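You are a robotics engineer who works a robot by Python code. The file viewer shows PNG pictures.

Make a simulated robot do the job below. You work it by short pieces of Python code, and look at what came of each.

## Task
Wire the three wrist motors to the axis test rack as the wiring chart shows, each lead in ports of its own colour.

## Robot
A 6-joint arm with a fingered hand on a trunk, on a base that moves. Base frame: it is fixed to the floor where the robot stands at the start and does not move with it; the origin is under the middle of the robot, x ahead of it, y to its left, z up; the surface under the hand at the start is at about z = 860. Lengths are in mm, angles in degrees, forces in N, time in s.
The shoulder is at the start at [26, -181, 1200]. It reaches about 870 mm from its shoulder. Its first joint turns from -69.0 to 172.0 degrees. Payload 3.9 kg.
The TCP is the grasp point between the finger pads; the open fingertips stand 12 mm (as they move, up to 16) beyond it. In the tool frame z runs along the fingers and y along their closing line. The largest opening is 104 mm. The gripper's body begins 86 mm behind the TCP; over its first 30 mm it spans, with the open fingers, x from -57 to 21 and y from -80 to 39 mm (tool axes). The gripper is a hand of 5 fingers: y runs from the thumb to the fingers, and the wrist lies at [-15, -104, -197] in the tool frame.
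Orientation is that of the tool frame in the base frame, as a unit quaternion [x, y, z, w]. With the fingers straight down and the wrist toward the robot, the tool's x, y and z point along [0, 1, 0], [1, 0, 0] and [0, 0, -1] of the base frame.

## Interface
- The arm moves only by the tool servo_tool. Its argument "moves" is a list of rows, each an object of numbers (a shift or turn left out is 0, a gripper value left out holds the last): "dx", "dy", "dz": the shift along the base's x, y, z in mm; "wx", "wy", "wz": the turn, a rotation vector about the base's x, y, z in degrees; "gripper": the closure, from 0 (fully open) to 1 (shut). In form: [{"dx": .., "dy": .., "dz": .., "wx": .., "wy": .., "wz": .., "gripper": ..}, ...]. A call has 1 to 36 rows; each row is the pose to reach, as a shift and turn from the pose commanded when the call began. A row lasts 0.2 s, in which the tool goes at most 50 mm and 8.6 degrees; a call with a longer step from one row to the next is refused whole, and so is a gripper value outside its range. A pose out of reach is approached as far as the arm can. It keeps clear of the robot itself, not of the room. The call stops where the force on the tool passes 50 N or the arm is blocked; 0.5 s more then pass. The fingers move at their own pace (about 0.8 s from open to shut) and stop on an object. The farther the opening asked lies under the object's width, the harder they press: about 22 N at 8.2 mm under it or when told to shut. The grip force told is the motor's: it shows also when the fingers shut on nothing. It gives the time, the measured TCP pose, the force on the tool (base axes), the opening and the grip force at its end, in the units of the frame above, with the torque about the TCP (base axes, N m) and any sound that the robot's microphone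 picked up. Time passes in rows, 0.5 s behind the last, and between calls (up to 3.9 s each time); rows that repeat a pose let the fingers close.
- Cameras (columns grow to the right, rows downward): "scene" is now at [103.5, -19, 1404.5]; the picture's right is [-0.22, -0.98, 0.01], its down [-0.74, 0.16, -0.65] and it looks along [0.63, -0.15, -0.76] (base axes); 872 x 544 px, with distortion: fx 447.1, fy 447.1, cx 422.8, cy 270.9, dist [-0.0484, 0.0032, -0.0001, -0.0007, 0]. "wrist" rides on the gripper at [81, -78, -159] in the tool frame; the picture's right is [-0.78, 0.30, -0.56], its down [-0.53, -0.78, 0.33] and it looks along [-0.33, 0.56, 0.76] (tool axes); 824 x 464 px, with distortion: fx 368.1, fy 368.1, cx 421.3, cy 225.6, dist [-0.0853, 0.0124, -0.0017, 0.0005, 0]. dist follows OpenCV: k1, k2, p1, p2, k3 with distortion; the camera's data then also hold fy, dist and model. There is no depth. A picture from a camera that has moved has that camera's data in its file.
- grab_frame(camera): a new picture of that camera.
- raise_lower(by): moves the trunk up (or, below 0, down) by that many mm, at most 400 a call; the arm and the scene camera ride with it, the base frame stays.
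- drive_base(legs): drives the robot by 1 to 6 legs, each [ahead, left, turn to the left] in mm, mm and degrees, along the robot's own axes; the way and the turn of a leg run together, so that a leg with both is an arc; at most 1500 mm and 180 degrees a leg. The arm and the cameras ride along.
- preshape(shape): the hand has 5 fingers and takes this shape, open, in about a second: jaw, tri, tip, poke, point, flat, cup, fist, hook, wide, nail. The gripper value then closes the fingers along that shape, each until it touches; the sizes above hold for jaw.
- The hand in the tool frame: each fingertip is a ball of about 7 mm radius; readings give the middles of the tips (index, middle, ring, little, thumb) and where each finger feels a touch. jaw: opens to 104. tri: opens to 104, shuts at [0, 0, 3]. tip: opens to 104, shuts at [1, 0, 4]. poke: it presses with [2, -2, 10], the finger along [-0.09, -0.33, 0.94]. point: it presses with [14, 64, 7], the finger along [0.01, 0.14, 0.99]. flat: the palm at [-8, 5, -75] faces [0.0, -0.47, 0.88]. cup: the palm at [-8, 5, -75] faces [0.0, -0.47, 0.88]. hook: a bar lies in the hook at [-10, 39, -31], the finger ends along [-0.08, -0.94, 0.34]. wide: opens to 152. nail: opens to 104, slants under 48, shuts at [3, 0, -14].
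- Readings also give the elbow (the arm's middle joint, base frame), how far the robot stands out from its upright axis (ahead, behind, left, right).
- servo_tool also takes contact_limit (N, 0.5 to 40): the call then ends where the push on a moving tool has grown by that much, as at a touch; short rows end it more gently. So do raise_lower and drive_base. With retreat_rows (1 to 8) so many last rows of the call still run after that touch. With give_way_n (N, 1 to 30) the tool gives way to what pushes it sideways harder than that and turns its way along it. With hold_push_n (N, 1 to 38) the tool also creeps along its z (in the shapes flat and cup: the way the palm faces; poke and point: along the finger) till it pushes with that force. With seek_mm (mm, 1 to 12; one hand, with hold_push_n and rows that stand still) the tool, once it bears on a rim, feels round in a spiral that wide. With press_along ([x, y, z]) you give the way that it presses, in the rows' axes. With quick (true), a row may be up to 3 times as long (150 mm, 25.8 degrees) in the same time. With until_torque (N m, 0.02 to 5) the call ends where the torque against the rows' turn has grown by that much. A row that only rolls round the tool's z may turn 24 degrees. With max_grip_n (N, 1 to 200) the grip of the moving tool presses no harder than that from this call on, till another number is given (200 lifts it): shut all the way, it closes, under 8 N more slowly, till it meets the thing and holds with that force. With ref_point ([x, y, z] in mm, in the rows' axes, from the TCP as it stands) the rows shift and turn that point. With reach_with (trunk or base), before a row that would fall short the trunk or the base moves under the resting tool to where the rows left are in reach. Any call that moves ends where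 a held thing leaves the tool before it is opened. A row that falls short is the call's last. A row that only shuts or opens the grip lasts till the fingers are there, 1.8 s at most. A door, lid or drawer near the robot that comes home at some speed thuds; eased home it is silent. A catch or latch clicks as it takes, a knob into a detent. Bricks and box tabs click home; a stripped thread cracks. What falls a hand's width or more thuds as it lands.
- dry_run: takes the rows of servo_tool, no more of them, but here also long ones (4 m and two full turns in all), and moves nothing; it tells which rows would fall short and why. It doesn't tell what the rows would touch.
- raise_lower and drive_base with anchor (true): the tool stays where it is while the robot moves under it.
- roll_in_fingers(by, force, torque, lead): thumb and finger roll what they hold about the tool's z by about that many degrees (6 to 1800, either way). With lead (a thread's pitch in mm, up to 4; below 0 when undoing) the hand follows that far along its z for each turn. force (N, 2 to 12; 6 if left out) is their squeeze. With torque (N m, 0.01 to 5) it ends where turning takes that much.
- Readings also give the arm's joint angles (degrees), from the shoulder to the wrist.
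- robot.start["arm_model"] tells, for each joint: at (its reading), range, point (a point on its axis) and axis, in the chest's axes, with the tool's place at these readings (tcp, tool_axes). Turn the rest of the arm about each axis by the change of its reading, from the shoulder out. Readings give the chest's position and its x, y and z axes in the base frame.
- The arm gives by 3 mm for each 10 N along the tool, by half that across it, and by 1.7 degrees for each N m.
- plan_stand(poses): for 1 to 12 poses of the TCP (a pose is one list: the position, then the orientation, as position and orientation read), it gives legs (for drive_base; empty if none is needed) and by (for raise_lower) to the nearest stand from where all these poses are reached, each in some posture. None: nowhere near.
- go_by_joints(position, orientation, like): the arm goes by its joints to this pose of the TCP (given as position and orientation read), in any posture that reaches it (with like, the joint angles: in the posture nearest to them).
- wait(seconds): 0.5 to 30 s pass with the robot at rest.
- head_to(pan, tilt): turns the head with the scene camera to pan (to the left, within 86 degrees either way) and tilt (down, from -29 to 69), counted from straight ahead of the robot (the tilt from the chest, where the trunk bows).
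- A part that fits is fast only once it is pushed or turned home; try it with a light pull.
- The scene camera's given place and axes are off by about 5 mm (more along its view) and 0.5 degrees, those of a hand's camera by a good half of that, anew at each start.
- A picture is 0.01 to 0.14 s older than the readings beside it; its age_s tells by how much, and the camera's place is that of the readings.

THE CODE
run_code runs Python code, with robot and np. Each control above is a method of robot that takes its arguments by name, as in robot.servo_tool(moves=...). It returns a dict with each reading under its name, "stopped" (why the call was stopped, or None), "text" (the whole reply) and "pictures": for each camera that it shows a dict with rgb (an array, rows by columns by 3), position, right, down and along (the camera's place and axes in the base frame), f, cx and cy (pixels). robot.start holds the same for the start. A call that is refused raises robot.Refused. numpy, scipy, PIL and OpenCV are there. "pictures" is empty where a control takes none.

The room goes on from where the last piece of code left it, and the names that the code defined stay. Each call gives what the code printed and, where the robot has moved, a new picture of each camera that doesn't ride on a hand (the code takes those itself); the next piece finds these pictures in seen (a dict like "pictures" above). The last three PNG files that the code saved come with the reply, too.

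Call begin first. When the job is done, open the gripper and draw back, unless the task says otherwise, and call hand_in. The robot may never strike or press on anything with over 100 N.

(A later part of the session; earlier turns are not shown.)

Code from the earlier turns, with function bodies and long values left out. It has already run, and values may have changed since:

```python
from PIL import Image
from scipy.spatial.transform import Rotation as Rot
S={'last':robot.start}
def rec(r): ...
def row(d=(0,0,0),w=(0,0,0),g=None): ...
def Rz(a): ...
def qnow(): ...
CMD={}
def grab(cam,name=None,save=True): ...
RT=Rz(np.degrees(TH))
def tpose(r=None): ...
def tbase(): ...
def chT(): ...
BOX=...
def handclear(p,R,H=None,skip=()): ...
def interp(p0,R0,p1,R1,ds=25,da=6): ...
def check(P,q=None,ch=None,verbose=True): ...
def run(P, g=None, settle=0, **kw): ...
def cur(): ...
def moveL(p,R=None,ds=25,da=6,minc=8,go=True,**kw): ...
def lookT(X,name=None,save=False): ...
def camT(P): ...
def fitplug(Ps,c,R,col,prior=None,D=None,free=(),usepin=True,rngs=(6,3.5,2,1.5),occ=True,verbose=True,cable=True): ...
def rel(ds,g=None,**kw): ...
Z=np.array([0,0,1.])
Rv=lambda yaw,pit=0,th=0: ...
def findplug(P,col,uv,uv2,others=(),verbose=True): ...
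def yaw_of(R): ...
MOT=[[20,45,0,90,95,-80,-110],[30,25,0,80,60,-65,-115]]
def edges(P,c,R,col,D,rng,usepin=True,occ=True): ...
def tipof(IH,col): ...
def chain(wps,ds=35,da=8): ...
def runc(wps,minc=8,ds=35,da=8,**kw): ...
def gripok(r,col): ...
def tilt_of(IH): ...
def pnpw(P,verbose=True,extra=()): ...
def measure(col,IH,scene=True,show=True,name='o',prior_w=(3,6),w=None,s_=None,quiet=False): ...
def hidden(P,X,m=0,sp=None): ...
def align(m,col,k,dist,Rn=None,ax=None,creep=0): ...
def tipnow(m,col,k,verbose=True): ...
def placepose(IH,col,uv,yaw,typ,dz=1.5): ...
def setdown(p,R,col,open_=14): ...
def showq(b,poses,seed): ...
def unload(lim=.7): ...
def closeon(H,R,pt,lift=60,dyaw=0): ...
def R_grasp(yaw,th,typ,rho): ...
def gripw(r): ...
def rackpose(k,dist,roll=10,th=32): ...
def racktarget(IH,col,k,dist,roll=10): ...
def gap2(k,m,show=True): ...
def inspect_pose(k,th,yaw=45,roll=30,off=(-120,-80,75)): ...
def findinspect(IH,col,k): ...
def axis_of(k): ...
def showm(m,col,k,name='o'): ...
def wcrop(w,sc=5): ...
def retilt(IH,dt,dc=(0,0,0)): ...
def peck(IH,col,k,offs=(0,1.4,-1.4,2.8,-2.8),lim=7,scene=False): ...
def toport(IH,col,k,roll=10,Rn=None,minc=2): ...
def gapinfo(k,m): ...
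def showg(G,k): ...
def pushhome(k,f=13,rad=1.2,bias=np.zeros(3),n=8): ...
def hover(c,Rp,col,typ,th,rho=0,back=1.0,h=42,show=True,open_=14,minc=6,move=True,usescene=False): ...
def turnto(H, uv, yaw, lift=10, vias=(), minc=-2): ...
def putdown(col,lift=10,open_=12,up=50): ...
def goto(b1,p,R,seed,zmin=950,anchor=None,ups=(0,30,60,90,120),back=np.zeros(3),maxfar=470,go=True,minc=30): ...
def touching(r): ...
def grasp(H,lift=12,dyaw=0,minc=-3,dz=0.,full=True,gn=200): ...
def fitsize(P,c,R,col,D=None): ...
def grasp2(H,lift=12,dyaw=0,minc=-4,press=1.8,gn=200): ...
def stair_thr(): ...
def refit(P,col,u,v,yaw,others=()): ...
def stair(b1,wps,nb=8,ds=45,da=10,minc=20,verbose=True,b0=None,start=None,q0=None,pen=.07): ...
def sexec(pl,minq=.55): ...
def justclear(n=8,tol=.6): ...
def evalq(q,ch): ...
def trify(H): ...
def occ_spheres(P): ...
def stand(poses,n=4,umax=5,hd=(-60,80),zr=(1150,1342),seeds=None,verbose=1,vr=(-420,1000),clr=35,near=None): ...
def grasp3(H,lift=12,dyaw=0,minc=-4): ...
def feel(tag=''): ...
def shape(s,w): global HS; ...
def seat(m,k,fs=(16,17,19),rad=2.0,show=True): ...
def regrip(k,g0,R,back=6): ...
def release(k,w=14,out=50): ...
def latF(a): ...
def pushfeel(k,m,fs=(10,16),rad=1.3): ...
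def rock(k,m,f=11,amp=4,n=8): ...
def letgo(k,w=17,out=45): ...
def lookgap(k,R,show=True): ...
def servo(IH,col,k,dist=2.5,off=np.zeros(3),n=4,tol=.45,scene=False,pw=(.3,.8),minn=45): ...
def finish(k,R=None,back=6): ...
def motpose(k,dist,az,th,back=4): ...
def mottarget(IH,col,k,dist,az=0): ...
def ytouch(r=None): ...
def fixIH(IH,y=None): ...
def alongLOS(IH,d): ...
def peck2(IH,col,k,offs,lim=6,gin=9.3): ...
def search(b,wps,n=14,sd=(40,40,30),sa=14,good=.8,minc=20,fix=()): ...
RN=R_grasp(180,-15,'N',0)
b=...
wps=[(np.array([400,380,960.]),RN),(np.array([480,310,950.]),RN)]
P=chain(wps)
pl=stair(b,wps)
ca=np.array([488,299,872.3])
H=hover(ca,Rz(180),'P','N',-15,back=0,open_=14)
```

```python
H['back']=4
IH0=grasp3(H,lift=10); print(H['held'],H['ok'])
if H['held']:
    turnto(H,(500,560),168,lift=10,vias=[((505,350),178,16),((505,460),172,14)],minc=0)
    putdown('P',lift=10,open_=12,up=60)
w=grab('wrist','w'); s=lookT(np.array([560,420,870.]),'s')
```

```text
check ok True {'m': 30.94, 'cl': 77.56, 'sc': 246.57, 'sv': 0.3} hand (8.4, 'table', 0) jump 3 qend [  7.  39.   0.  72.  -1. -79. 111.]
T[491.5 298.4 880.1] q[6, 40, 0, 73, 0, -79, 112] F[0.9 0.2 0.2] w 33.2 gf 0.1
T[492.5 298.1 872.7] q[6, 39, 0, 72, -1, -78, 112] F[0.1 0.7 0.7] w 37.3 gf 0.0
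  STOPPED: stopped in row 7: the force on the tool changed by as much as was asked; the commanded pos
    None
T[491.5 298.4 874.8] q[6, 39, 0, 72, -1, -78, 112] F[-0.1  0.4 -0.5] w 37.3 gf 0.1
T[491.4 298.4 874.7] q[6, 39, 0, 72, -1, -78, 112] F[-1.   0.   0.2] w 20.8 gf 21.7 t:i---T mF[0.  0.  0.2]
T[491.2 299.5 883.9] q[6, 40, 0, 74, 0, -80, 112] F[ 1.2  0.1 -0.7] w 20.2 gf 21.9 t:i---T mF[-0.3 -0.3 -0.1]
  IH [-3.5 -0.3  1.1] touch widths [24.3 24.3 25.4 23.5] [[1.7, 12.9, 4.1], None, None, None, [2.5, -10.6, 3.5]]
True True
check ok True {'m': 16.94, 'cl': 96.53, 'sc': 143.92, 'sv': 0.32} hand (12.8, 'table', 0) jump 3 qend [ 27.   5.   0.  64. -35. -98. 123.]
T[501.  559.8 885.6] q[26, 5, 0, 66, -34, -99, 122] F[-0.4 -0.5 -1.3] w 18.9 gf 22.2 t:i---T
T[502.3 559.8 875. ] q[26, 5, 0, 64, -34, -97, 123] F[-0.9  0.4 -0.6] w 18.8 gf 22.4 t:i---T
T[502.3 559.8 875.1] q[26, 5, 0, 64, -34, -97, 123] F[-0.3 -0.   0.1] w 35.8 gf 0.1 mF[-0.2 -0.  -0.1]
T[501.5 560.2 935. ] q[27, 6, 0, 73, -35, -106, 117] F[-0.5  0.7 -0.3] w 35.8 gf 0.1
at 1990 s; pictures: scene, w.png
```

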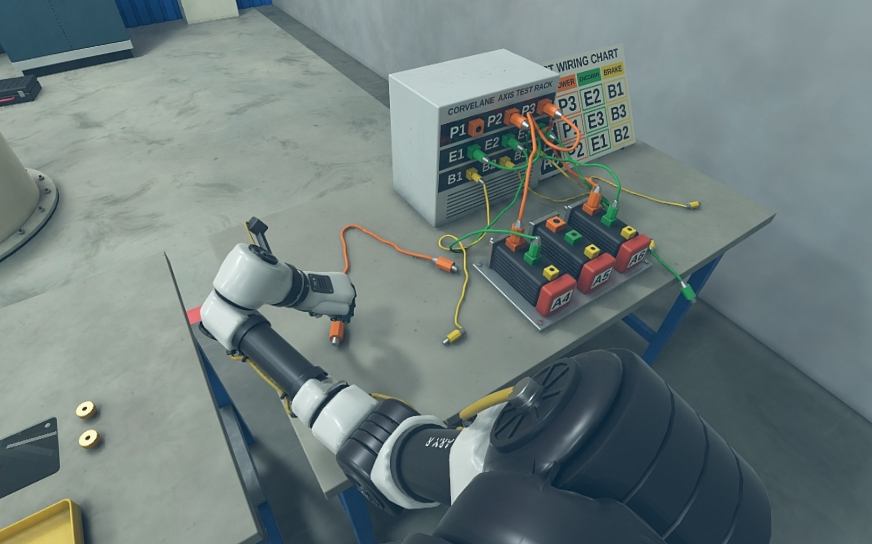

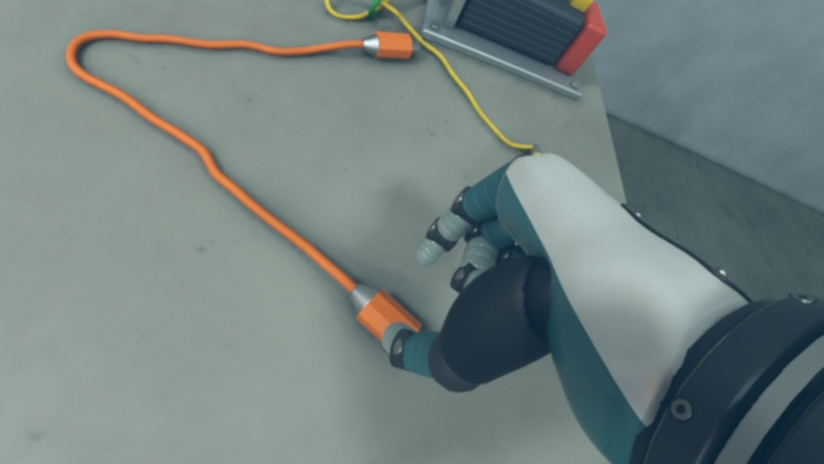

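```python
w0=grab('wrist','w',False)
cb,Rb=findplug(w0,'P',(393,46),(420,47)); cb2,Rb2=refit(s,'P',cb[0],cb[1],yaw_of(Rb))
RN=R_grasp(yaw_of(Rb2),-15,'N',0)
runc([(np.array([510,400,960.]),Rz(10)@cur()[1]),(np.r_[cb2[:2]+[0,25],945],RN)],minc=8)
H=hover(cb2,Rb2,'P','N',-15,back=4,open_=14); w0=grab('wrist','w')
```

```text
fit P [542.7 280.  872.6] axis [-0.9  -0.43  0.02] yaw 205.3 n [104] mad 0.14 sd [0.13 0.78 0.51 0.41 0.52]
  fit P [541.4 279.9 872.3] axis [-0.89 -0.47 -0.01] yaw 207.8 n [47] mad 0.10 sd [0.46 0.33 0.4  0.82 1.21]
check ok True {'m': 10.28, 'cl': 65.23, 'sc': 155.64, 'sv': 0.27} hand (12.1, 'EA4cord', 27) jump 9 qend [  6.  49.   0.  78.  14. -67.  87.]
T[541.3 302.9 946.4] q[5, 50, 0, 79, 14, -68, 88] F[-0.1  0.2 -0.4] w 35.8 gf 0.1
check ok True {'m': 49.65, 'cl': 53.35, 'sc': 279.16, 'sv': 0.28} hand (11.0, 'EA4cord', 27) jump 4 qend [  8.  46.   0.  73.  11. -63.  86.]
T[544.  300.4 919.3] q[7, 47, 0, 74, 12, -64, 86] F[0.4 0.3 0.5] w 35.8 gf 0.1 mF[ 0.2  0.5 -0.3]
  fit P [543.7 278.8 872.3] axis [-0.9  -0.44  0.01] yaw 206.2 n [146] mad 0.38 sd [0.07 0.07 0.05 0.4  0.24]
  cam-cmd [ 1.8 -1.4  1.4] shift [ 2.3 -1.1  0. ]
at 1995 s; pictures: scene, o.png, w.png
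```

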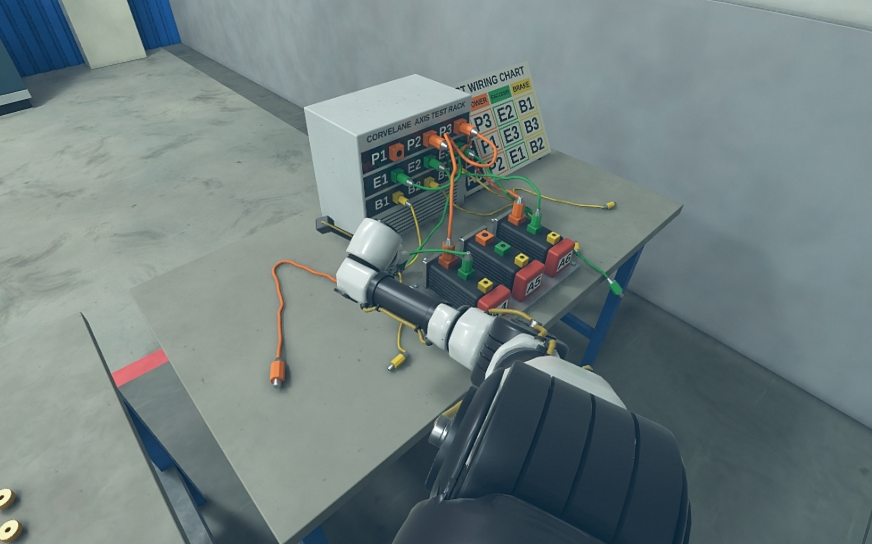

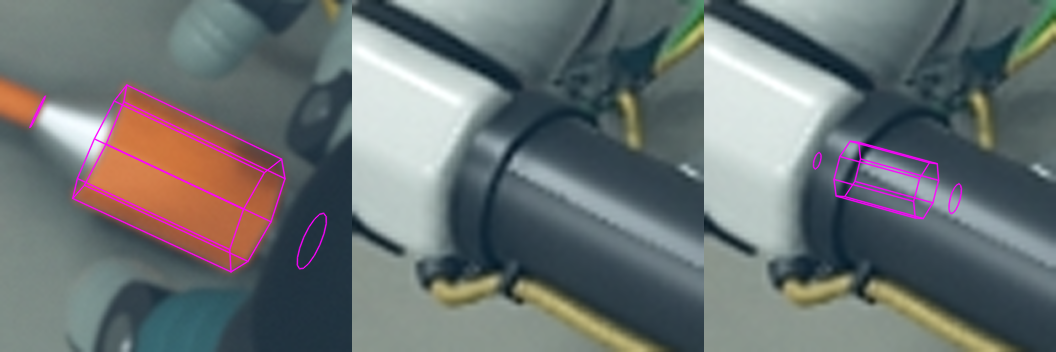

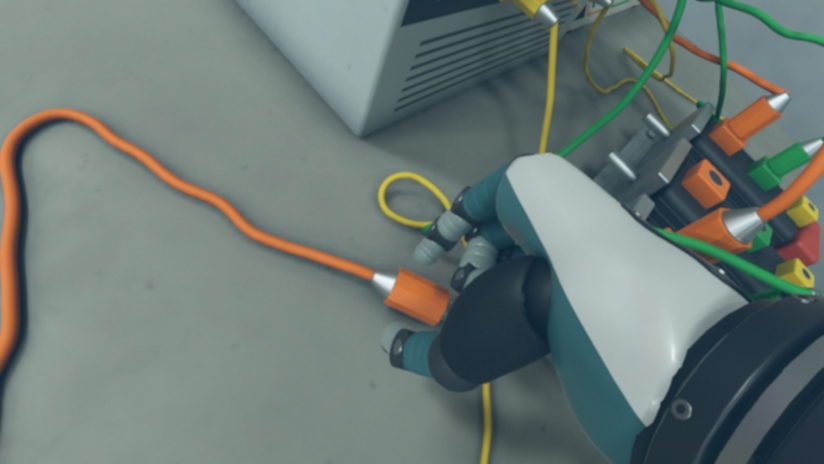

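```python
sv=BOX.pop('EA4cord')
hc=handclear(np.r_[H['c'][:2]+[3.6,1.8],873],R_grasp(yaw_of(H['R']),-15,'N',0),skip=('table',)); print(hc); assert hc[0]>10
IH0=grasp3(H,lift=10); print(H['held'],H['ok'])
if H['held']:
    turnto(H,(490,450),170,lift=10,vias=[((545,330),198,14)],minc=0)
    putdown('P',lift=10,open_=12,up=60)
BOX['EA4cord']=sv
w=grab('wrist','w'); s=lookT(np.array([520,420,870.]),'s')
```

```text
(14.0, 'A4fl', 27)
check ok True {'m': 53.81, 'cl': 77.3, 'sc': 275.46, 'sv': 0.28} hand (8.4, 'table', 0) jump 5 qend [ 11.  43.   0.  61.   8. -56.  84.]
T[545.2 280.5 879.6] q[11, 43, 0, 62, 9, -56, 84] F[-0.6  0.2  0.1] w 35.8 gf 0.0
T[544.7 281.9 872.2] q[11, 42, 0, 61, 8, -55, 84] F[0.  0.  1.9] w 35.8 gf 0.0 t:i---T
    [[-5.6, 26.1, 10.9], None, None, None, [-4.7, -28.3, 10.9]]
T[545. 282. 873.] q[11, 43, 0, 61, 8, -55, 84] F[-0.   0.8  0.2] w 36.3 gf 0.0
T[545.4 281.7 873.1] q[11, 43, 0, 61, 8, -55, 84] F[-0.5  0.1 -0.4] w 15.9 gf 22.0 t:i---T mF[ 0.1 -0.   0.1]
T[546.  280.9 883.6] q[10, 44, 0, 63, 9, -57, 84] F[-0.1 -0.2 -0.5] w 15.9 gf 21.8 t:i---T mF[ 0.1 -0.2 -0.8]
  IH [-3.1 -0.3 -0.6] touch widths [24.  24.1 23.8 23.4] [[0.2, 9.8, 4.0], None, None, None, [0.1, -13.6, 2.5]]
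True True
check ok True {'m': 19.25, 'cl': 97.79, 'sc': 161.7, 'sv': 0.29} hand (12.8, 'table', 0) jump 5 qend [ 18.  18.   0.  73. -22. -96. 118.]
T[493.1 451.8 883.6] q[18, 19, 0, 74, -22, -96, 118] F[ 0.2  0.8 -0.1] w 15.9 gf 21.8 t:i---T
T[492.9 451.2 876.8] q[18, 18, 0, 72, -22, -95, 119] F[ 0.4 -0.   0.5] w 15.9 gf 22.0 t:i---T
T[493.1 451.1 877.1] q[18, 18, 0, 72, -22, -95, 119] F[-0.1  0.4  0. ] w 34.3 gf 0.1 mF[-0.1  0.1 -0.3]
T[492.5 450.6 934.2] q[19, 21, 0, 82, -21, -104, 114] F[ 0.7  0.5 -0.3] w 34.3 gf 0.0
at 2011 s; pictures: scene, w.png
```

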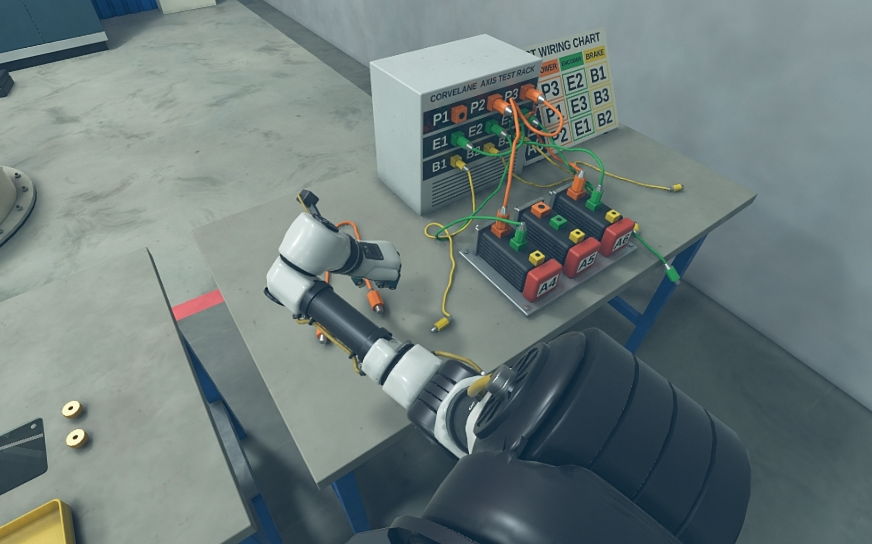

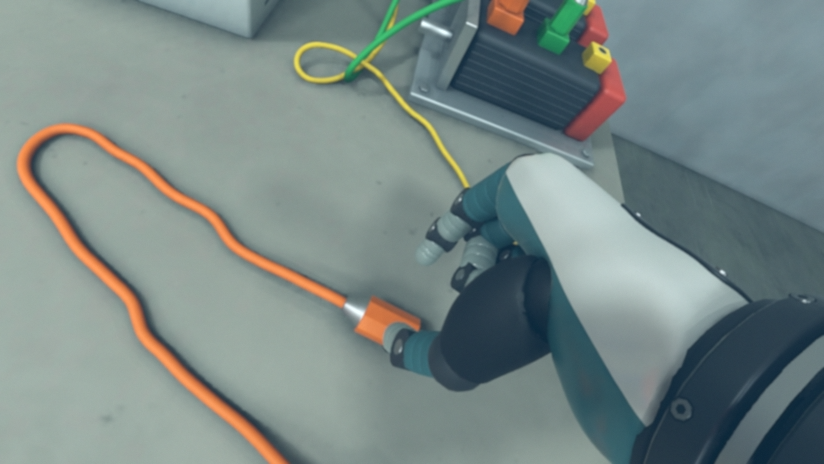

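```python
cy,Ry3=refit(s,'B',370,405,116)
Rg=R_grasp(yaw_of(Ry3),15,'P',0); pg=np.r_[cy[:2],873.]
print(handclear(pg,Rg,skip=('table',)))
for az in (0,15):
    pm,Rm=motpose('BA4',20,az,15,back=1.5); pm2,_=motpose('BA4',-13,az,15,back=1.5)
    b,qs,cost=stand([(pg,Rg),(pg+Z*60,Rg),(pm,Rm),(pm2,Rm)],n=3,zr=1339,seeds=[[13,16,0,93,27,-70,0],MOT[0]],near=[-250,480,10])
```

```text
fit B [370.8 391.5 868.1] axis [-0.27  0.96  0.  ] yaw 105.6 n [12] mad 0.38 sd [0.69 0.86 0.4  0.71 6.15]
(80.5, 'EA4cord', 32)
  cost 1.2 base [-288.  485.    7. 1339.]
       [41, 1, 0, 50, 22, -57, -11] m 24 cl 70 sc 195 sv 0.24 det -1.0
       [40, 1, 0, 63, 20, -68, -6] m 24 cl 78 sc 196 sv 0.32 det -1.3
       [12, 42, 0, 85, 102, -40, -143] m 29 cl 101 sc 254 sv 0.21 det -0.6
       [13, 39, 0, 79, 105, -41, -150] m 22 cl 77 sc 248 sv 0.22 det -0.7
  cost 1.9 base [-313.  344.   19. 1339.]
       [42, -1, 0, 46, 12, -50, 4] m 22 cl 70 sc 196 sv 0.24 det -0.9
       [41, -1, 0, 59, 10, -62, 7] m 21 cl 78 sc 197 sv 0.32 det -1.2
       [7, 46, 0, 89, 108, -39, -145] m 27 cl 89 sc 261 sv 0.22 det -0.6
       [8, 42, 0, 84, 110, -41, -152] m 20 cl 62 sc 254 sv 0.22 det -0.6
at 2011 s; pictures: none, as the robot has not moved
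```

```python
b=np.array([-280,480,7,1339.])
Rg=R_grasp(112,18,'P',0); pg=np.array([372,405,873.])
wps=[(np.array([450,440,970.]),Rv(40,0,15)),(np.array([400,420,980.]),Rv(85,0,15)),(pg+Z*90,Rg)]
pl=search(b,wps,minc=25,n=8); sexec(pl)
w0=grab('wrist','w'); 
```

```text
search 1 tries 1 s [[450.0, 440.0, 970.0], [400.0, 420.0, 980.0], [372.0, 405.0, 963.0]]
  stair quality 1.00 hand 70 [('a', 2), ('b', [-210.0, 584.0, 12.0]), ('a', 9), ('b', [-280.0, 480.0, 7.0]), ('a', 3)] qend [ 42.   2.   0.  65.  26. -74.  -9.]
T[478.6 446.3 946.1] q[10, 26, 0, 95, -14, -99, 104] F[-0.2  0.   0.7] w 34.3 gf 0.1
T[401.3 420.4 979.8] q[22, 13, 0, 97, 14, -78, 24] F[-0.4  0.2 -1. ] w 34.3 gf 0.1
T[371.8 406.2 962.7] q[40, 1, 0, 68, 25, -76, -9] F[ 0.2 -0.2  0. ] w 34.3 gf 0.0
at 2025 s; pictures: scene, w.png
```

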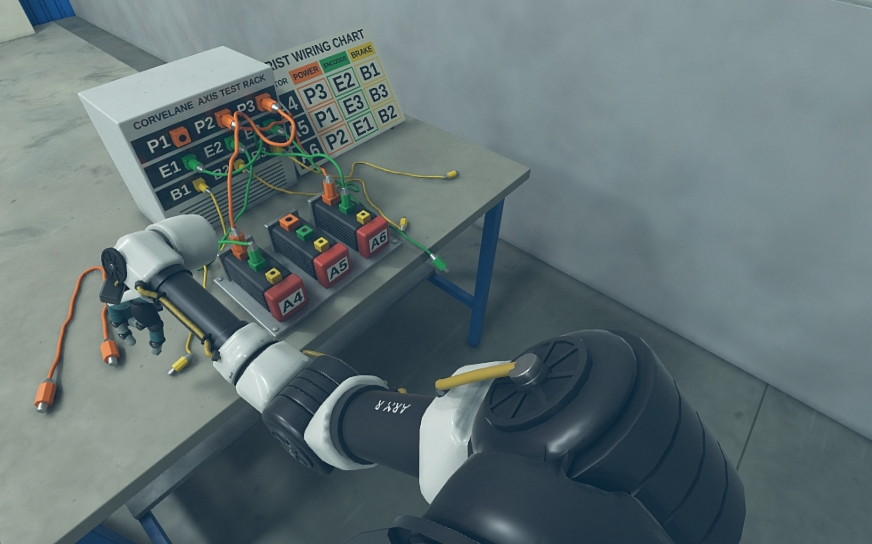

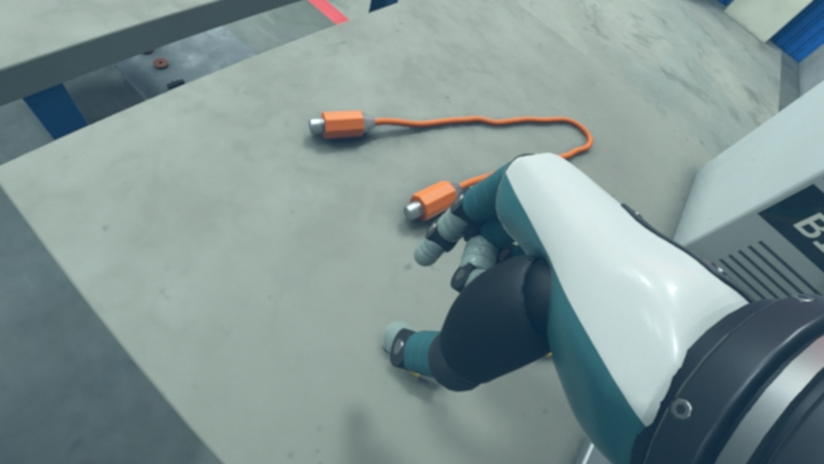

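```python
s=lookT(np.array([370,400,870.]),'s')
cy,Ry3=refit(s,'B',372,403,116)
H=hover(cy,Ry3,'B','P',18,back=1.5,open_=14)
```

```text
fit B [370.  391.4 868.1] axis [-0.35  0.94  0.  ] yaw 110.7 n [12] mad 0.26 sd [0.82 0.95 0.4  0.74 4.45]
check ok True {'m': 24.16, 'cl': 71.93, 'sc': 177.22, 'sv': 0.34} hand (42.6, 'table', 0) jump 2 qend [ 35.   3.   0.  68.  27. -70. -10.]
T[351.  387.6 913.4] q[34, 3, 0, 69, 27, -71, -10] F[-0.3 -0.1 -1.5] w 25.2 gf 0.0 mF[-0.   0.4 -0.2]
  fit B [373.8 389.2 868.1] axis [-0.07  1.   -0.  ] yaw 94.3 n [33] mad 0.26 sd [0.12 0.55 0.03 0.72 1.16]
  cam-cmd [-0.9 -1.2  0.4] shift [ 3.7 -2.3  0. ]
at 2029 s; pictures: scene, o.png
```

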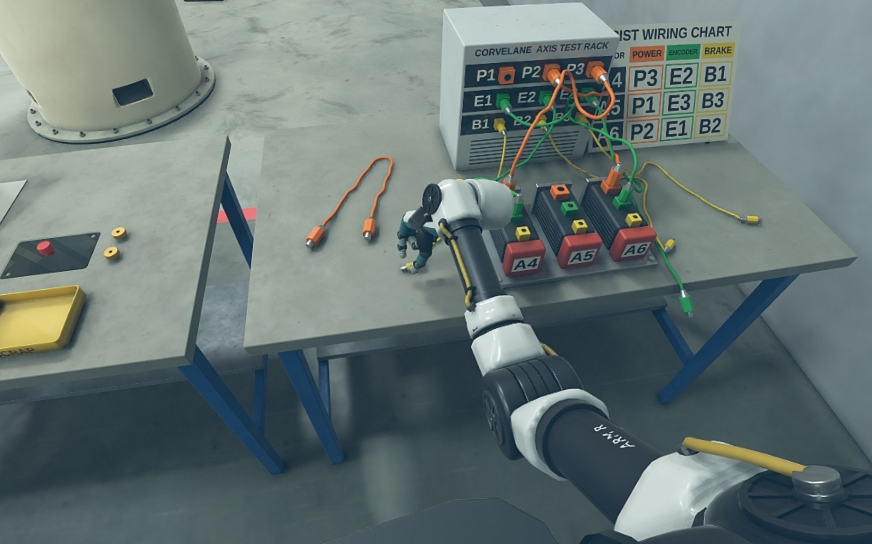

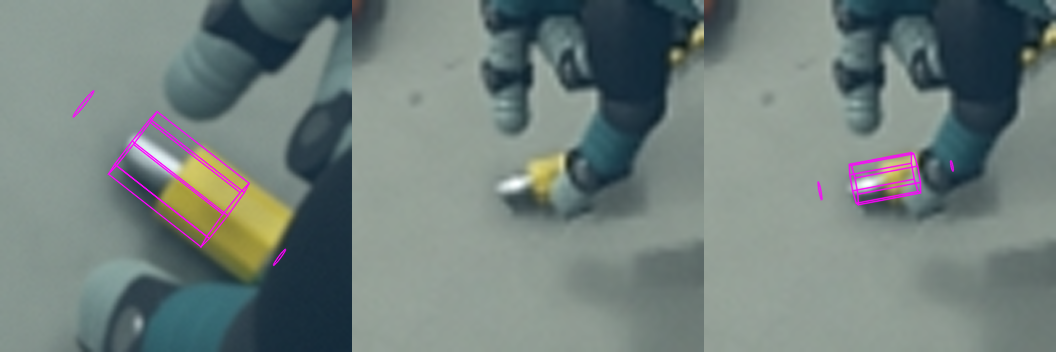

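```python
H=hover(np.array([375,377,868.]),Rz(95),'B','P',18,back=1.5,open_=14)
w0=camT(grab('wrist','w')); s=camT(grab('scene','s',False))
c3,R3,_=fitplug([w0,s],H['c'],H['R'],'B',lambda cc,RR:np.r_[(cc-H['c'])/5,(RR[:,0]-H['R'][:,0])*57/20],cable=False)
```

```text
check ok True {'m': 18.6, 'cl': 75.86, 'sc': 155.52, 'sv': 0.37} hand (42.6, 'table', 0) jump 6 qend [ 31.   1.   0.  73.  15. -66.   6.]
T[355.5 379.6 913.3] q[30, 0, 0, 74, 15, -66, 7] F[-1.3 -0.1  0.6] w 25.1 gf 0.1 mF[ 0.2  0.  -0.1]
  fit B [374.6 376.5 868.1] axis [-0.03  0.99 -0.14] yaw 91.9 n [121] mad 0.25 sd [0.05 0.1  0.03 0.95 0.47]
  cam-cmd [-0.3 -0.8 -0.8] shift [-0.4 -0.5  0. ]
  fit B [374.1 376.3 869.2] axis [-0.01  0.98 -0.19] yaw 90.9 n [120, 25] mad 0.20 sd [0.24 0.09 0.55 0.96 0.48]
at 2031 s; pictures: scene, o.png, w.png
```

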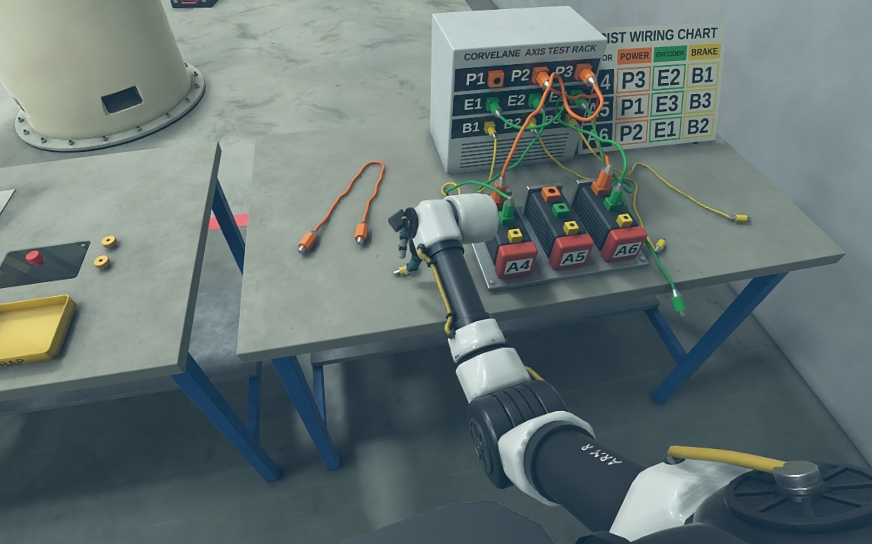

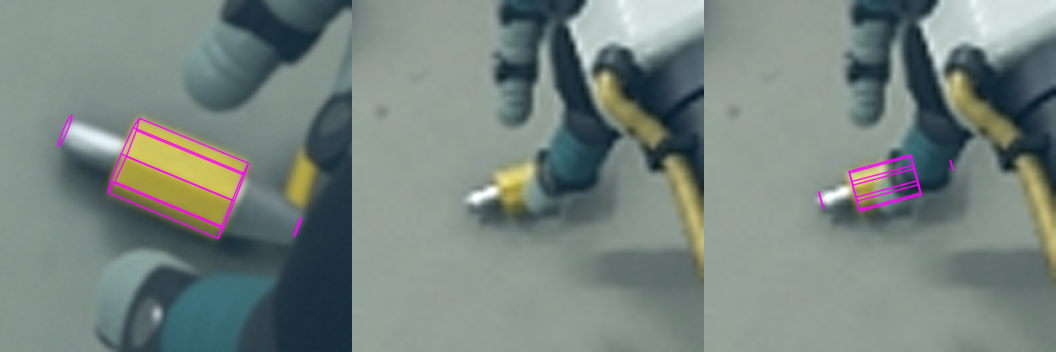

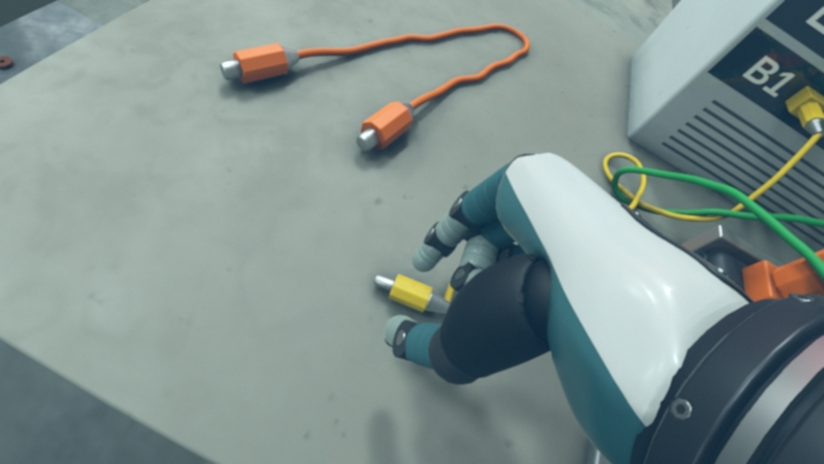

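```python
IHg=(np.array([1.5,-.3,3.5]),R_grasp(92,18,'P',0).T@Rz(92)); IHg=retilt(IHg,11); print(tilt_of(IHg))
def ypath(k,IH,az,vias):
    pm,Rm=mottarget(IH,'B',k,14,az); return list(vias)+[(pm+Z*18,Rm),(pm,Rm)]
Rg=R_grasp(92,18,'P',0)
vias=[(np.array([368,365,950.]),Rv(100,0,15)),(np.array([345,280,1030.]),Rv(145,0,-15))]
W=ypath('BA4',IHg,5,vias); P=[]; p0,R0=np.array([374,376,885.]),Rg
for p,R in W: P+=interp(p0,R0,p,R,45,8.4); p0,R0=p,R
print(len(P)); check(P); print([handclear(*x) for x in P[::2]])
pm2,Rm2=mottarget(IHg,'B','BA4',-13,5); showq(np.r_[tbase()],[(pm2,Rm2)],MOT[0]); print(handclear(pm2,Rm2,skip=('A4ports',)))
```

```text
28.999999999999996
18
check ok True {'m': 21.45, 'cl': 69.63, 'sc': 170.92, 'sv': 0.28} hand (32.6, 'A4ports', 0) jump 15 qend [  16.   42.    0.   85.   91.  -54. -125.]
[(46.7, 'table', 0), (50.4, 'EA4cord', 31), (49.1, 'EA4cord', 29), (49.1, 'EA4cord', 30), (62.7, 'EA4cord', 25), (48.7, 'EA4cord', 0), (40.3, 'EA4cord', 0), (36.9, 'EA4plug', 7), (33.6, 'EA4plug', 7)]
   True [  16.   41.    0.   81.   93.  -54. -131.] {'m': 41.11, 'cl': 84.82, 'sc': 257.8, 'sv': 0.27, 'det': -0.84}
(23.4, 'A4body', 0)
at 2031 s; pictures: none, as the robot has not moved
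```

```python
H['R']=Rz(92); H['c']=np.array([374.3,376.4,868.1])
IH0=grasp3(H,lift=12); print(H['held'],H['ok'])
if H['ok']:
    IH1=retilt((IH0[0]+[0,0,-1.5],IH0[1]),11)
    m=measure('B',IH1,scene=False,prior_w=(.4,5),name='o1'); IH=m['IH']
    r=run(chain(ypath('BA4',IH,5,vias),45,8.4),g=1.0,max_grip_n=14)
    r=rel([Z*0],g=1.0,max_grip_n=200)
    m=measure('B',IH,scene=False,prior_w=(.4,8)); Image.fromarray(m['w']['rgb']).save('w.png'); print(S['last']['touch'])
```

```text
check ok True {'m': 19.31, 'cl': 71.58, 'sc': 161.34, 'sv': 0.34} hand (8.5, 'table', 0) jump 5 qend [ 33.   1.   0.  62.  14. -57.   7.]
T[373.4 374.2 879.2] q[33, 1, 0, 63, 14, -57, 7] F[-0.1  0.8  0.5] w 25.1 gf 0.0
T[374.  375.7 872.8] q[33, 1, 0, 62, 14, -56, 7] F[-0.1  0.1  0.1] w 28.3 gf 0.1
  STOPPED: stopped in row 7: the force on the tool changed by as much as was asked; the commanded pos
    None
  clear at 872.7 (touch 872.7)
T[374.4 375.7 872.7] q[33, 1, 0, 62, 14, -56, 7] F[-0.8 -0.1  0.6] w 8.7 gf 9.6 t:i---T mF[ 0.  -0.   0.7]
T[373.8 374.8 884.5] q[33, 1, 0, 64, 14, -58, 8] F[-0.  -0.2 -0.3] w 8.6 gf 9.6 t:i---T mF[-0.1 -0.  -0.1]
  IH [ 1.2 -0.3  4.7] touch widths [15.7 15.  14.8 15.1] [[1.0, 5.9, 4.3], None, None, None, [0.1, -9.2, 2.7]]
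True False
at 2041 s; pictures: scene
```

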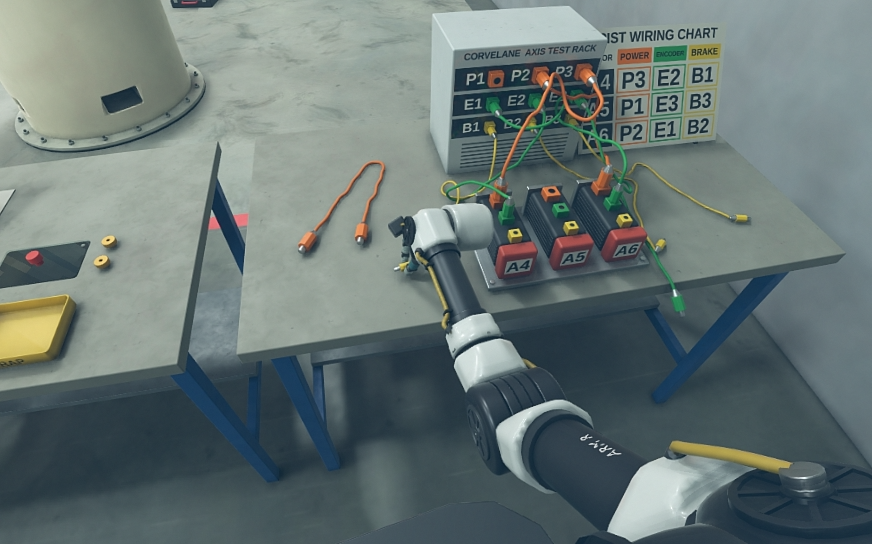

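```python
putdown('B',lift=11.5,open_=12,up=35)
w0=camT(grab('wrist','w',False))
H=hover(np.array([374.3,376.4,868.]),Rz(92),'B','P',18,back=1.5,open_=14)
w0=camT(grab('wrist','w',False)); s=camT(grab('scene','s',False))
c3,R3,_=fitplug([w0,s],H['c'],H['R'],'B',lambda cc,RR:np.r_[(cc-H['c'])/5,(RR[:,0]-H['R'][:,0])*57/20],cable=False)
```

```text
T[373.1 375.2 875.2] q[33, 1, 0, 62, 14, -56, 7] F[-0.1  0.4 -1.2] w 9.8 gf 9.6 t:i---T
T[373.2 375.2 875.3] q[33, 1, 0, 62, 14, -56, 7] F[-0.6  0.5  0.6] w 24.8 gf 0.1 mF[ 0.   0.3 -0.1]
T[375.  375.  908.8] q[33, 1, 0, 68, 13, -62, 9] F[ 0.2 -0.2 -1.4] w 24.8 gf 0.1
check ok True {'m': 16.95, 'cl': 89.11, 'sc': 150.47, 'sv': 0.42} hand (42.6, 'table', 0) jump 6 qend [ 30.  -0.   0.  74.  12. -65.  10.]
T[355.2 379.6 912.9] q[29, 0, 0, 75, 12, -65, 10] F[0.2 0.4 0.5] w 26.5 gf 0.0 mF[-0.1  0.   0.5]
  fit B [371.9 371.7 868.1] axis [ 0.01  1.   -0.09] yaw 89.5 n [123] mad 0.28 sd [0.05 0.1  0.03 0.94 0.46]
  cam-cmd [-0.9 -1.2 -0.1] shift [-2.4 -4.7  0. ]
  fit B [371.3 371.5 869.4] axis [ 0.03  0.99 -0.14] yaw 88.4 n [124, 17] mad 0.21 sd [0.23 0.11 0.53 1.06 0.48]
at 2047 s; pictures: scene, o.png
```

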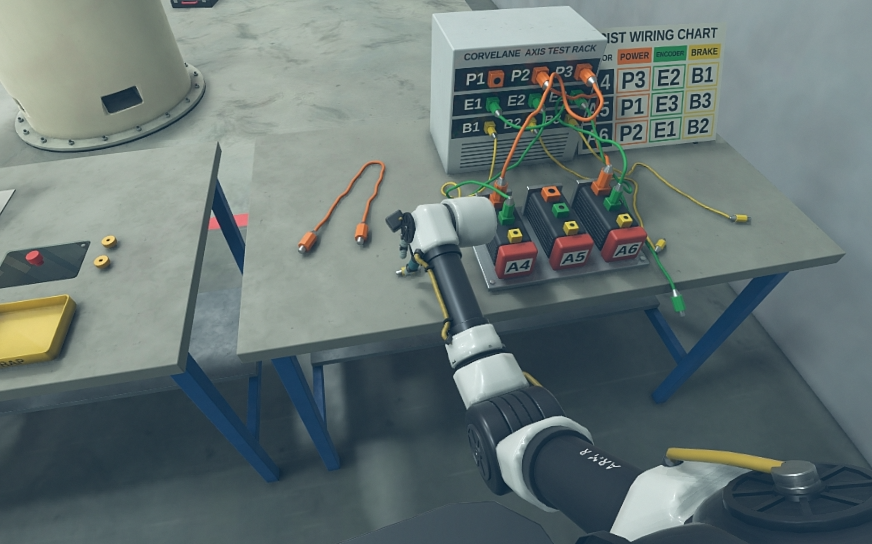

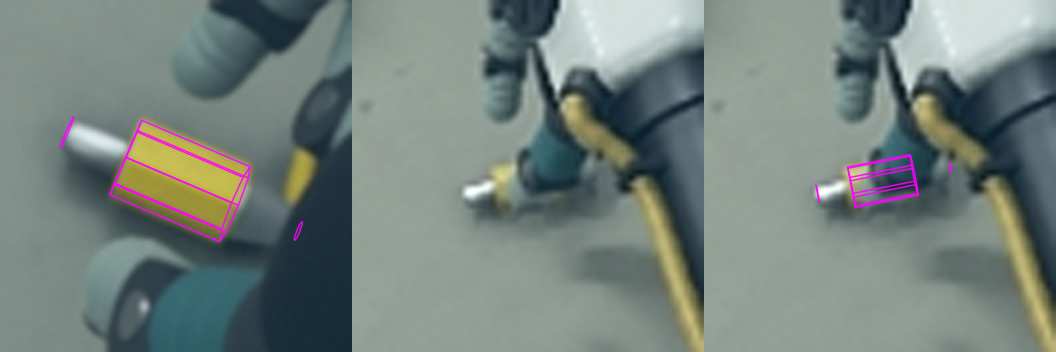

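```python
_jc=justclear
def grasp4(H,dz=.6,**kw):
    global justclear
    def jc(**k2):
        o=_jc(**k2); rec(robot.servo_tool(moves=[row(RT@(Z*dz),(0,0,0),None)]*2)); CMD.pop('v',None); print('   z',tpose()[0][2]); return o
    justclear=jc
    try: return grasp3(H,**kw)
    finally: justclear=_jc
def carryB(H,IH0,k,az,vias,dt=0,dzc=0):
    IH1=retilt((IH0[0]+[0,0,dzc],IH0[1]),dt)
    m=measure('B',IH1,scene=False,prior_w=(.4,5),name='o1'); IH=m['IH']
    P=chain(ypath(k,IH,az,vias),45,8.4); ok,wv,hc,q,j=check(P); assert ok and wv['cl']>8 and hc[0]>5 and j<30
    r=run(P,g=1.0,max_grip_n=14)
    r=rel([Z*0],g=1.0,max_grip_n=200)
    m=measure('B',IH,scene=False,prior_w=(.4,8)); Image.fromarray(m['w']['rgb']).save('w.png'); print(S['last']['touch']); return m
IH0=grasp4(H,dz=.6,lift=12); print(H['held'],H['ok'])
if H['ok']: m=carryB(H,IH0,'BA4',5,vias,9,-1.3)
```

```text
check ok True {'m': 18.13, 'cl': 73.63, 'sc': 156.35, 'sv': 0.35} hand (8.5, 'table', 0) jump 5 qend [ 32.   1.   0.  63.  12. -56.  10.]
T[372.7 369.1 879.8] q[32, 1, 0, 65, 12, -57, 10] F[ 0.1  0.1 -0.7] w 26.4 gf 0.1
T[372.3 370.2 871.7] q[32, 0, 0, 63, 12, -56, 10] F[ 0.2 -0.   1.5] w 30.4 gf 0.0 t:----T
    [None, None, None, None, [-5.8, -24.2, 11.1]]
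  justclear: gave up at 872.9 872.008 True
   z 874.6
T[371.1 370.2 874.5] q[32, 0, 0, 64, 12, -56, 10] F[ 0.2  1.  -0.4] w 9.0 gf 22.5 t:i---T mF[ 0.3 -0.2 -0. ]
T[372.5 369.3 887.3] q[32, 0, 0, 66, 12, -58, 11] F[-0.   1.1  0.7] w 9.0 gf 22.4 t:i---T mF[ 0.3 -0.4  0.2]
  IH [ 0.6 -0.3  6.5] touch widths [14.9 16.  15.9 16.2] [[0.9, 6.4, 3.7], None, None, None, [0.3, -9.8, 2.4]]
True True
  pnp holes 0 edges 26 [-0.   1.3 -1.5] sd [0.81 0.7  1.03]
  in hand c [ 0.4 -1.4  5.2] tilt 21.9 skew -2.6 | tip [367.2 397.3 879.1] axis [-0.04  1.   -0.07] | true-cmd [-2.9  1.2 -1.7] [116]
check ok True {'m': 21.37, 'cl': 69.77, 'sc': 168.89, 'sv': 0.25} hand (31.6, 'A4ports', 7) jump 19 qend [  12.   44.    0.   84.  103.  -48. -137.]
T[344.1 169.6 997.3] q[12, 44, 0, 85, 103, -47, -137] F[-1.1  0.1  0.3] w 7.6 gf 14.0 t:i---T
T[343.8 169.3 997.2] q[12, 44, 0, 85, 103, -47, -137] F[ 0.2 -0.5  0.6] w 5.7 gf 21.3 t:i---T mF[ 0.2 -0.2 -0.7]
  pnp holes 0 edges 66 [ 0.6 -0.6  0.4] sd [0.5  0.28 0.77]
  in hand c [ 2.9 -0.7  5.9] tilt 16.1 skew 10.9 | tip [344.7 174.2 966.9] axis [-0.12  0.23 -0.97] | true-cmd [-0.8 -0.5 -3. ] [114]
[[1.8, 6.7, 3.8], None, None, None, [3.0, -9.8, 3.2]]
at 2067 s; pictures: scene, o1.png, o.png, w.png
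```

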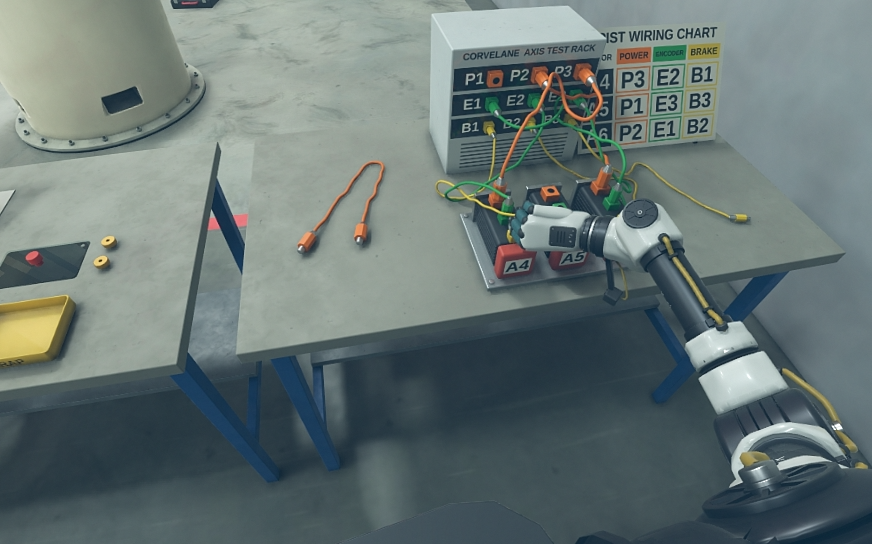

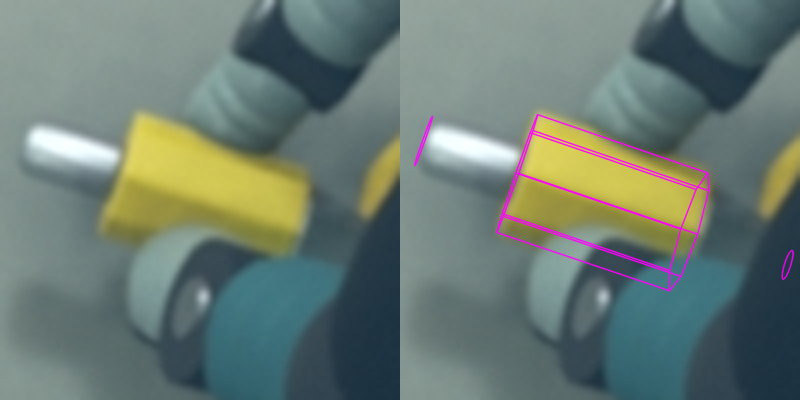

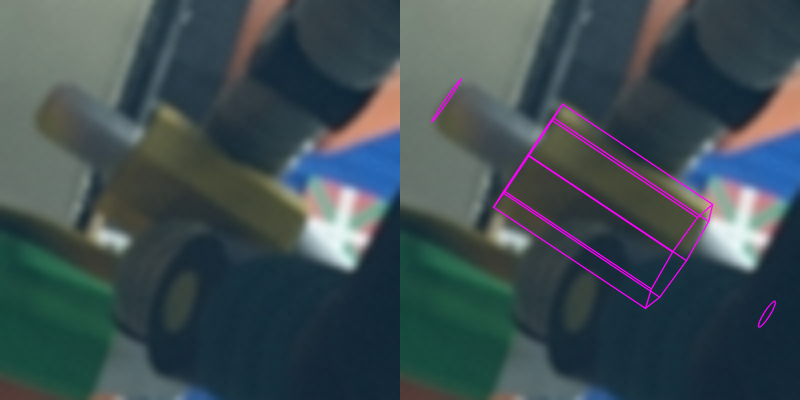

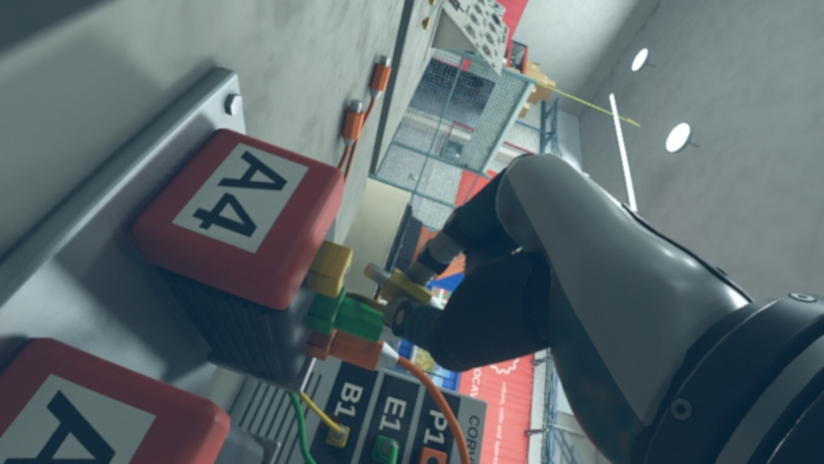

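```python
m=measure('B',m['IH'],scene=False,prior_w=(.4,6),show=False); print(S['last']['touch'],S['last']['grip_width'])
ok=False
if gripw(S['last']) and gripw(S['last'])>13 and S['fit'][0][0]>50:
    p,R=align(m,'B','BA4',4); moveL(p,R,minc=0,ds=20,da=8,settle=1)
    m=measure('B',m['IH'],scene=False,prior_w=(.3,3),show=False); IH=m['IH']
    m,ok=peck(IH,'B','BA4',offs=(0,-1.4,1.4)); print(ok)
    if ok: sn,G=seat(m,'BA4')
    else: showm(m,'B','BA4')
w=grab('wrist','w')
```

```text
pnp holes 0 edges 65 [ 0.8 -0.7  0.4] sd [0.51 0.29 0.79]
  in hand c [ 2.8 -0.7  5.9] tilt 16.5 skew 11.2 | tip [344.9 174.4 967.1] axis [-0.11  0.23 -0.97] | true-cmd [-0.8 -0.5 -2.9] [115]
[[1.8, 6.7, 3.8], None, None, None, [3.0, -9.8, 3.2]] 5.7
check ok True {'m': 32.05, 'cl': 99.63, 'sc': 243.39, 'sv': 0.24} hand (23.3, 'A4ports', 1) jump 7 qend [  10.   41.    0.   90.   89.  -44. -140.]
T[344.4 170.7 992.6] q[9, 42, 0, 91, 89, -44, -140] F[ 0.6  0.1 -0.5] w 5.0 gf 21.7 t:i---T
  pnp holes 0 edges 81 [ 0.5 -0.1 -0.3] sd [0.47 0.27 0.29]
  in hand c [ 1.3 -1.1  5.2] tilt 20.4 skew 1.9 | tip [350.  164.6 964.2] axis [ 0.08 -0.15 -0.99] | true-cmd [-1.4 -0.4 -2.3] [114]
   err [ 1.  -3.7  4.2] axis [ 0.08 -0.15 -0.99] [116] dv 0.0
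   err [ 1.8 -3.7  2.7] axis [ 0.14 -0.26 -0.96] [104] dv 3.8
   err [-0.1  2.4 -2.3] axis [ 0.08 -0.15 -0.99] [112] dv 5.9
   err [-0.8  0.8  0. ] axis [ 0.08 -0.15 -0.99] [109] dv 5.2
   err [-0.4 -0.6  0.1] axis [ 0.08 -0.15 -0.99] [103] dv 5.0
T[342.7 174.4 981.6] q[9, 40, 0, 90, 90, -43, -142] F[-0.5  1.   5.3] w 4.8 gf 21.9 t:i---T
  tip-port [ 0.   0.7 -3.6]
  PECK 0 depth 3.6 []
True
  gap 9.8 axis [ 0.1  -0.2  -0.97] body off [-2.7  4.1  0. ] in hand [ 0.5 -1.4  4.6] [70]
T[343.5 175.7 979.5] q[9, 40, 0, 88, 91, -44, -144] F[-1.9  2.6 11.1] w 4.8 gf 21.6 t:i---T
  gap 8.6 axis [ 0.09 -0.22 -0.97] body off [-1.9  4.1  0. ] in hand [ 0.2 -1.6  3.4] [69]
T[343.6 170.8 975.3] q[10, 40, 0, 87, 92, -44, -145] F[-0.4  1.8 10. ] w 5.8 gf 21.6 t:i---T
  gap 7.4 axis [ 0.14 -0.17 -0.98] body off [-3.1  2.9  0. ] in hand [-2.9  0.2  1.9] [38]
T[346.  171.2 976.1] q[10, 40, 0, 86, 92, -44, -146] F[-1.2  2.9 14.9] w 5.4 gf 21.8 t:i---T
  gap 5.3 axis [-0.   -0.07 -1.  ] body off [0.1 1.2 0. ] in hand [-1.4 -0.8  3.8] [18]
T[345.  170.9 973.3] q[10, 40, 0, 86, 92, -44, -146] F[-2.2  1.1 14.6] w 5.5 gf 22.4 t:i---T
   []
  gap 4.9 axis [ 0.07 -0.05 -1.  ] body off [-1.4 -0.1  0. ] in hand [-1.8 -0.4  2.8] [44]
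T[346.8 170.6 971.3] q[10, 40, 0, 85, 92, -44, -147] F[-4.8  1.2 15.8] w 6.1 gf 21.8 t:i---T
   []
  gap 3.6 axis [ 0.07 -0.09 -0.99] body off [-1.3  0.2  0. ] in hand [-3.  -0.4  2.3] [42]
T[345.4 169.4 968.2] q[11, 39, 0, 84, 93, -44, -148] F[-7.9  0.  17.4] w 6.3 gf 21.7 t:i---T
   []
  gap -8.0 axis [-0.3   0.13 -0.94] body off [ 1.6 -0.4  0. ] in hand [4.6 0.2 6.5] [8]
  SEAT BA4 snap False gap -8.0
at 2084 s; pictures: scene, o.png, w.png
```

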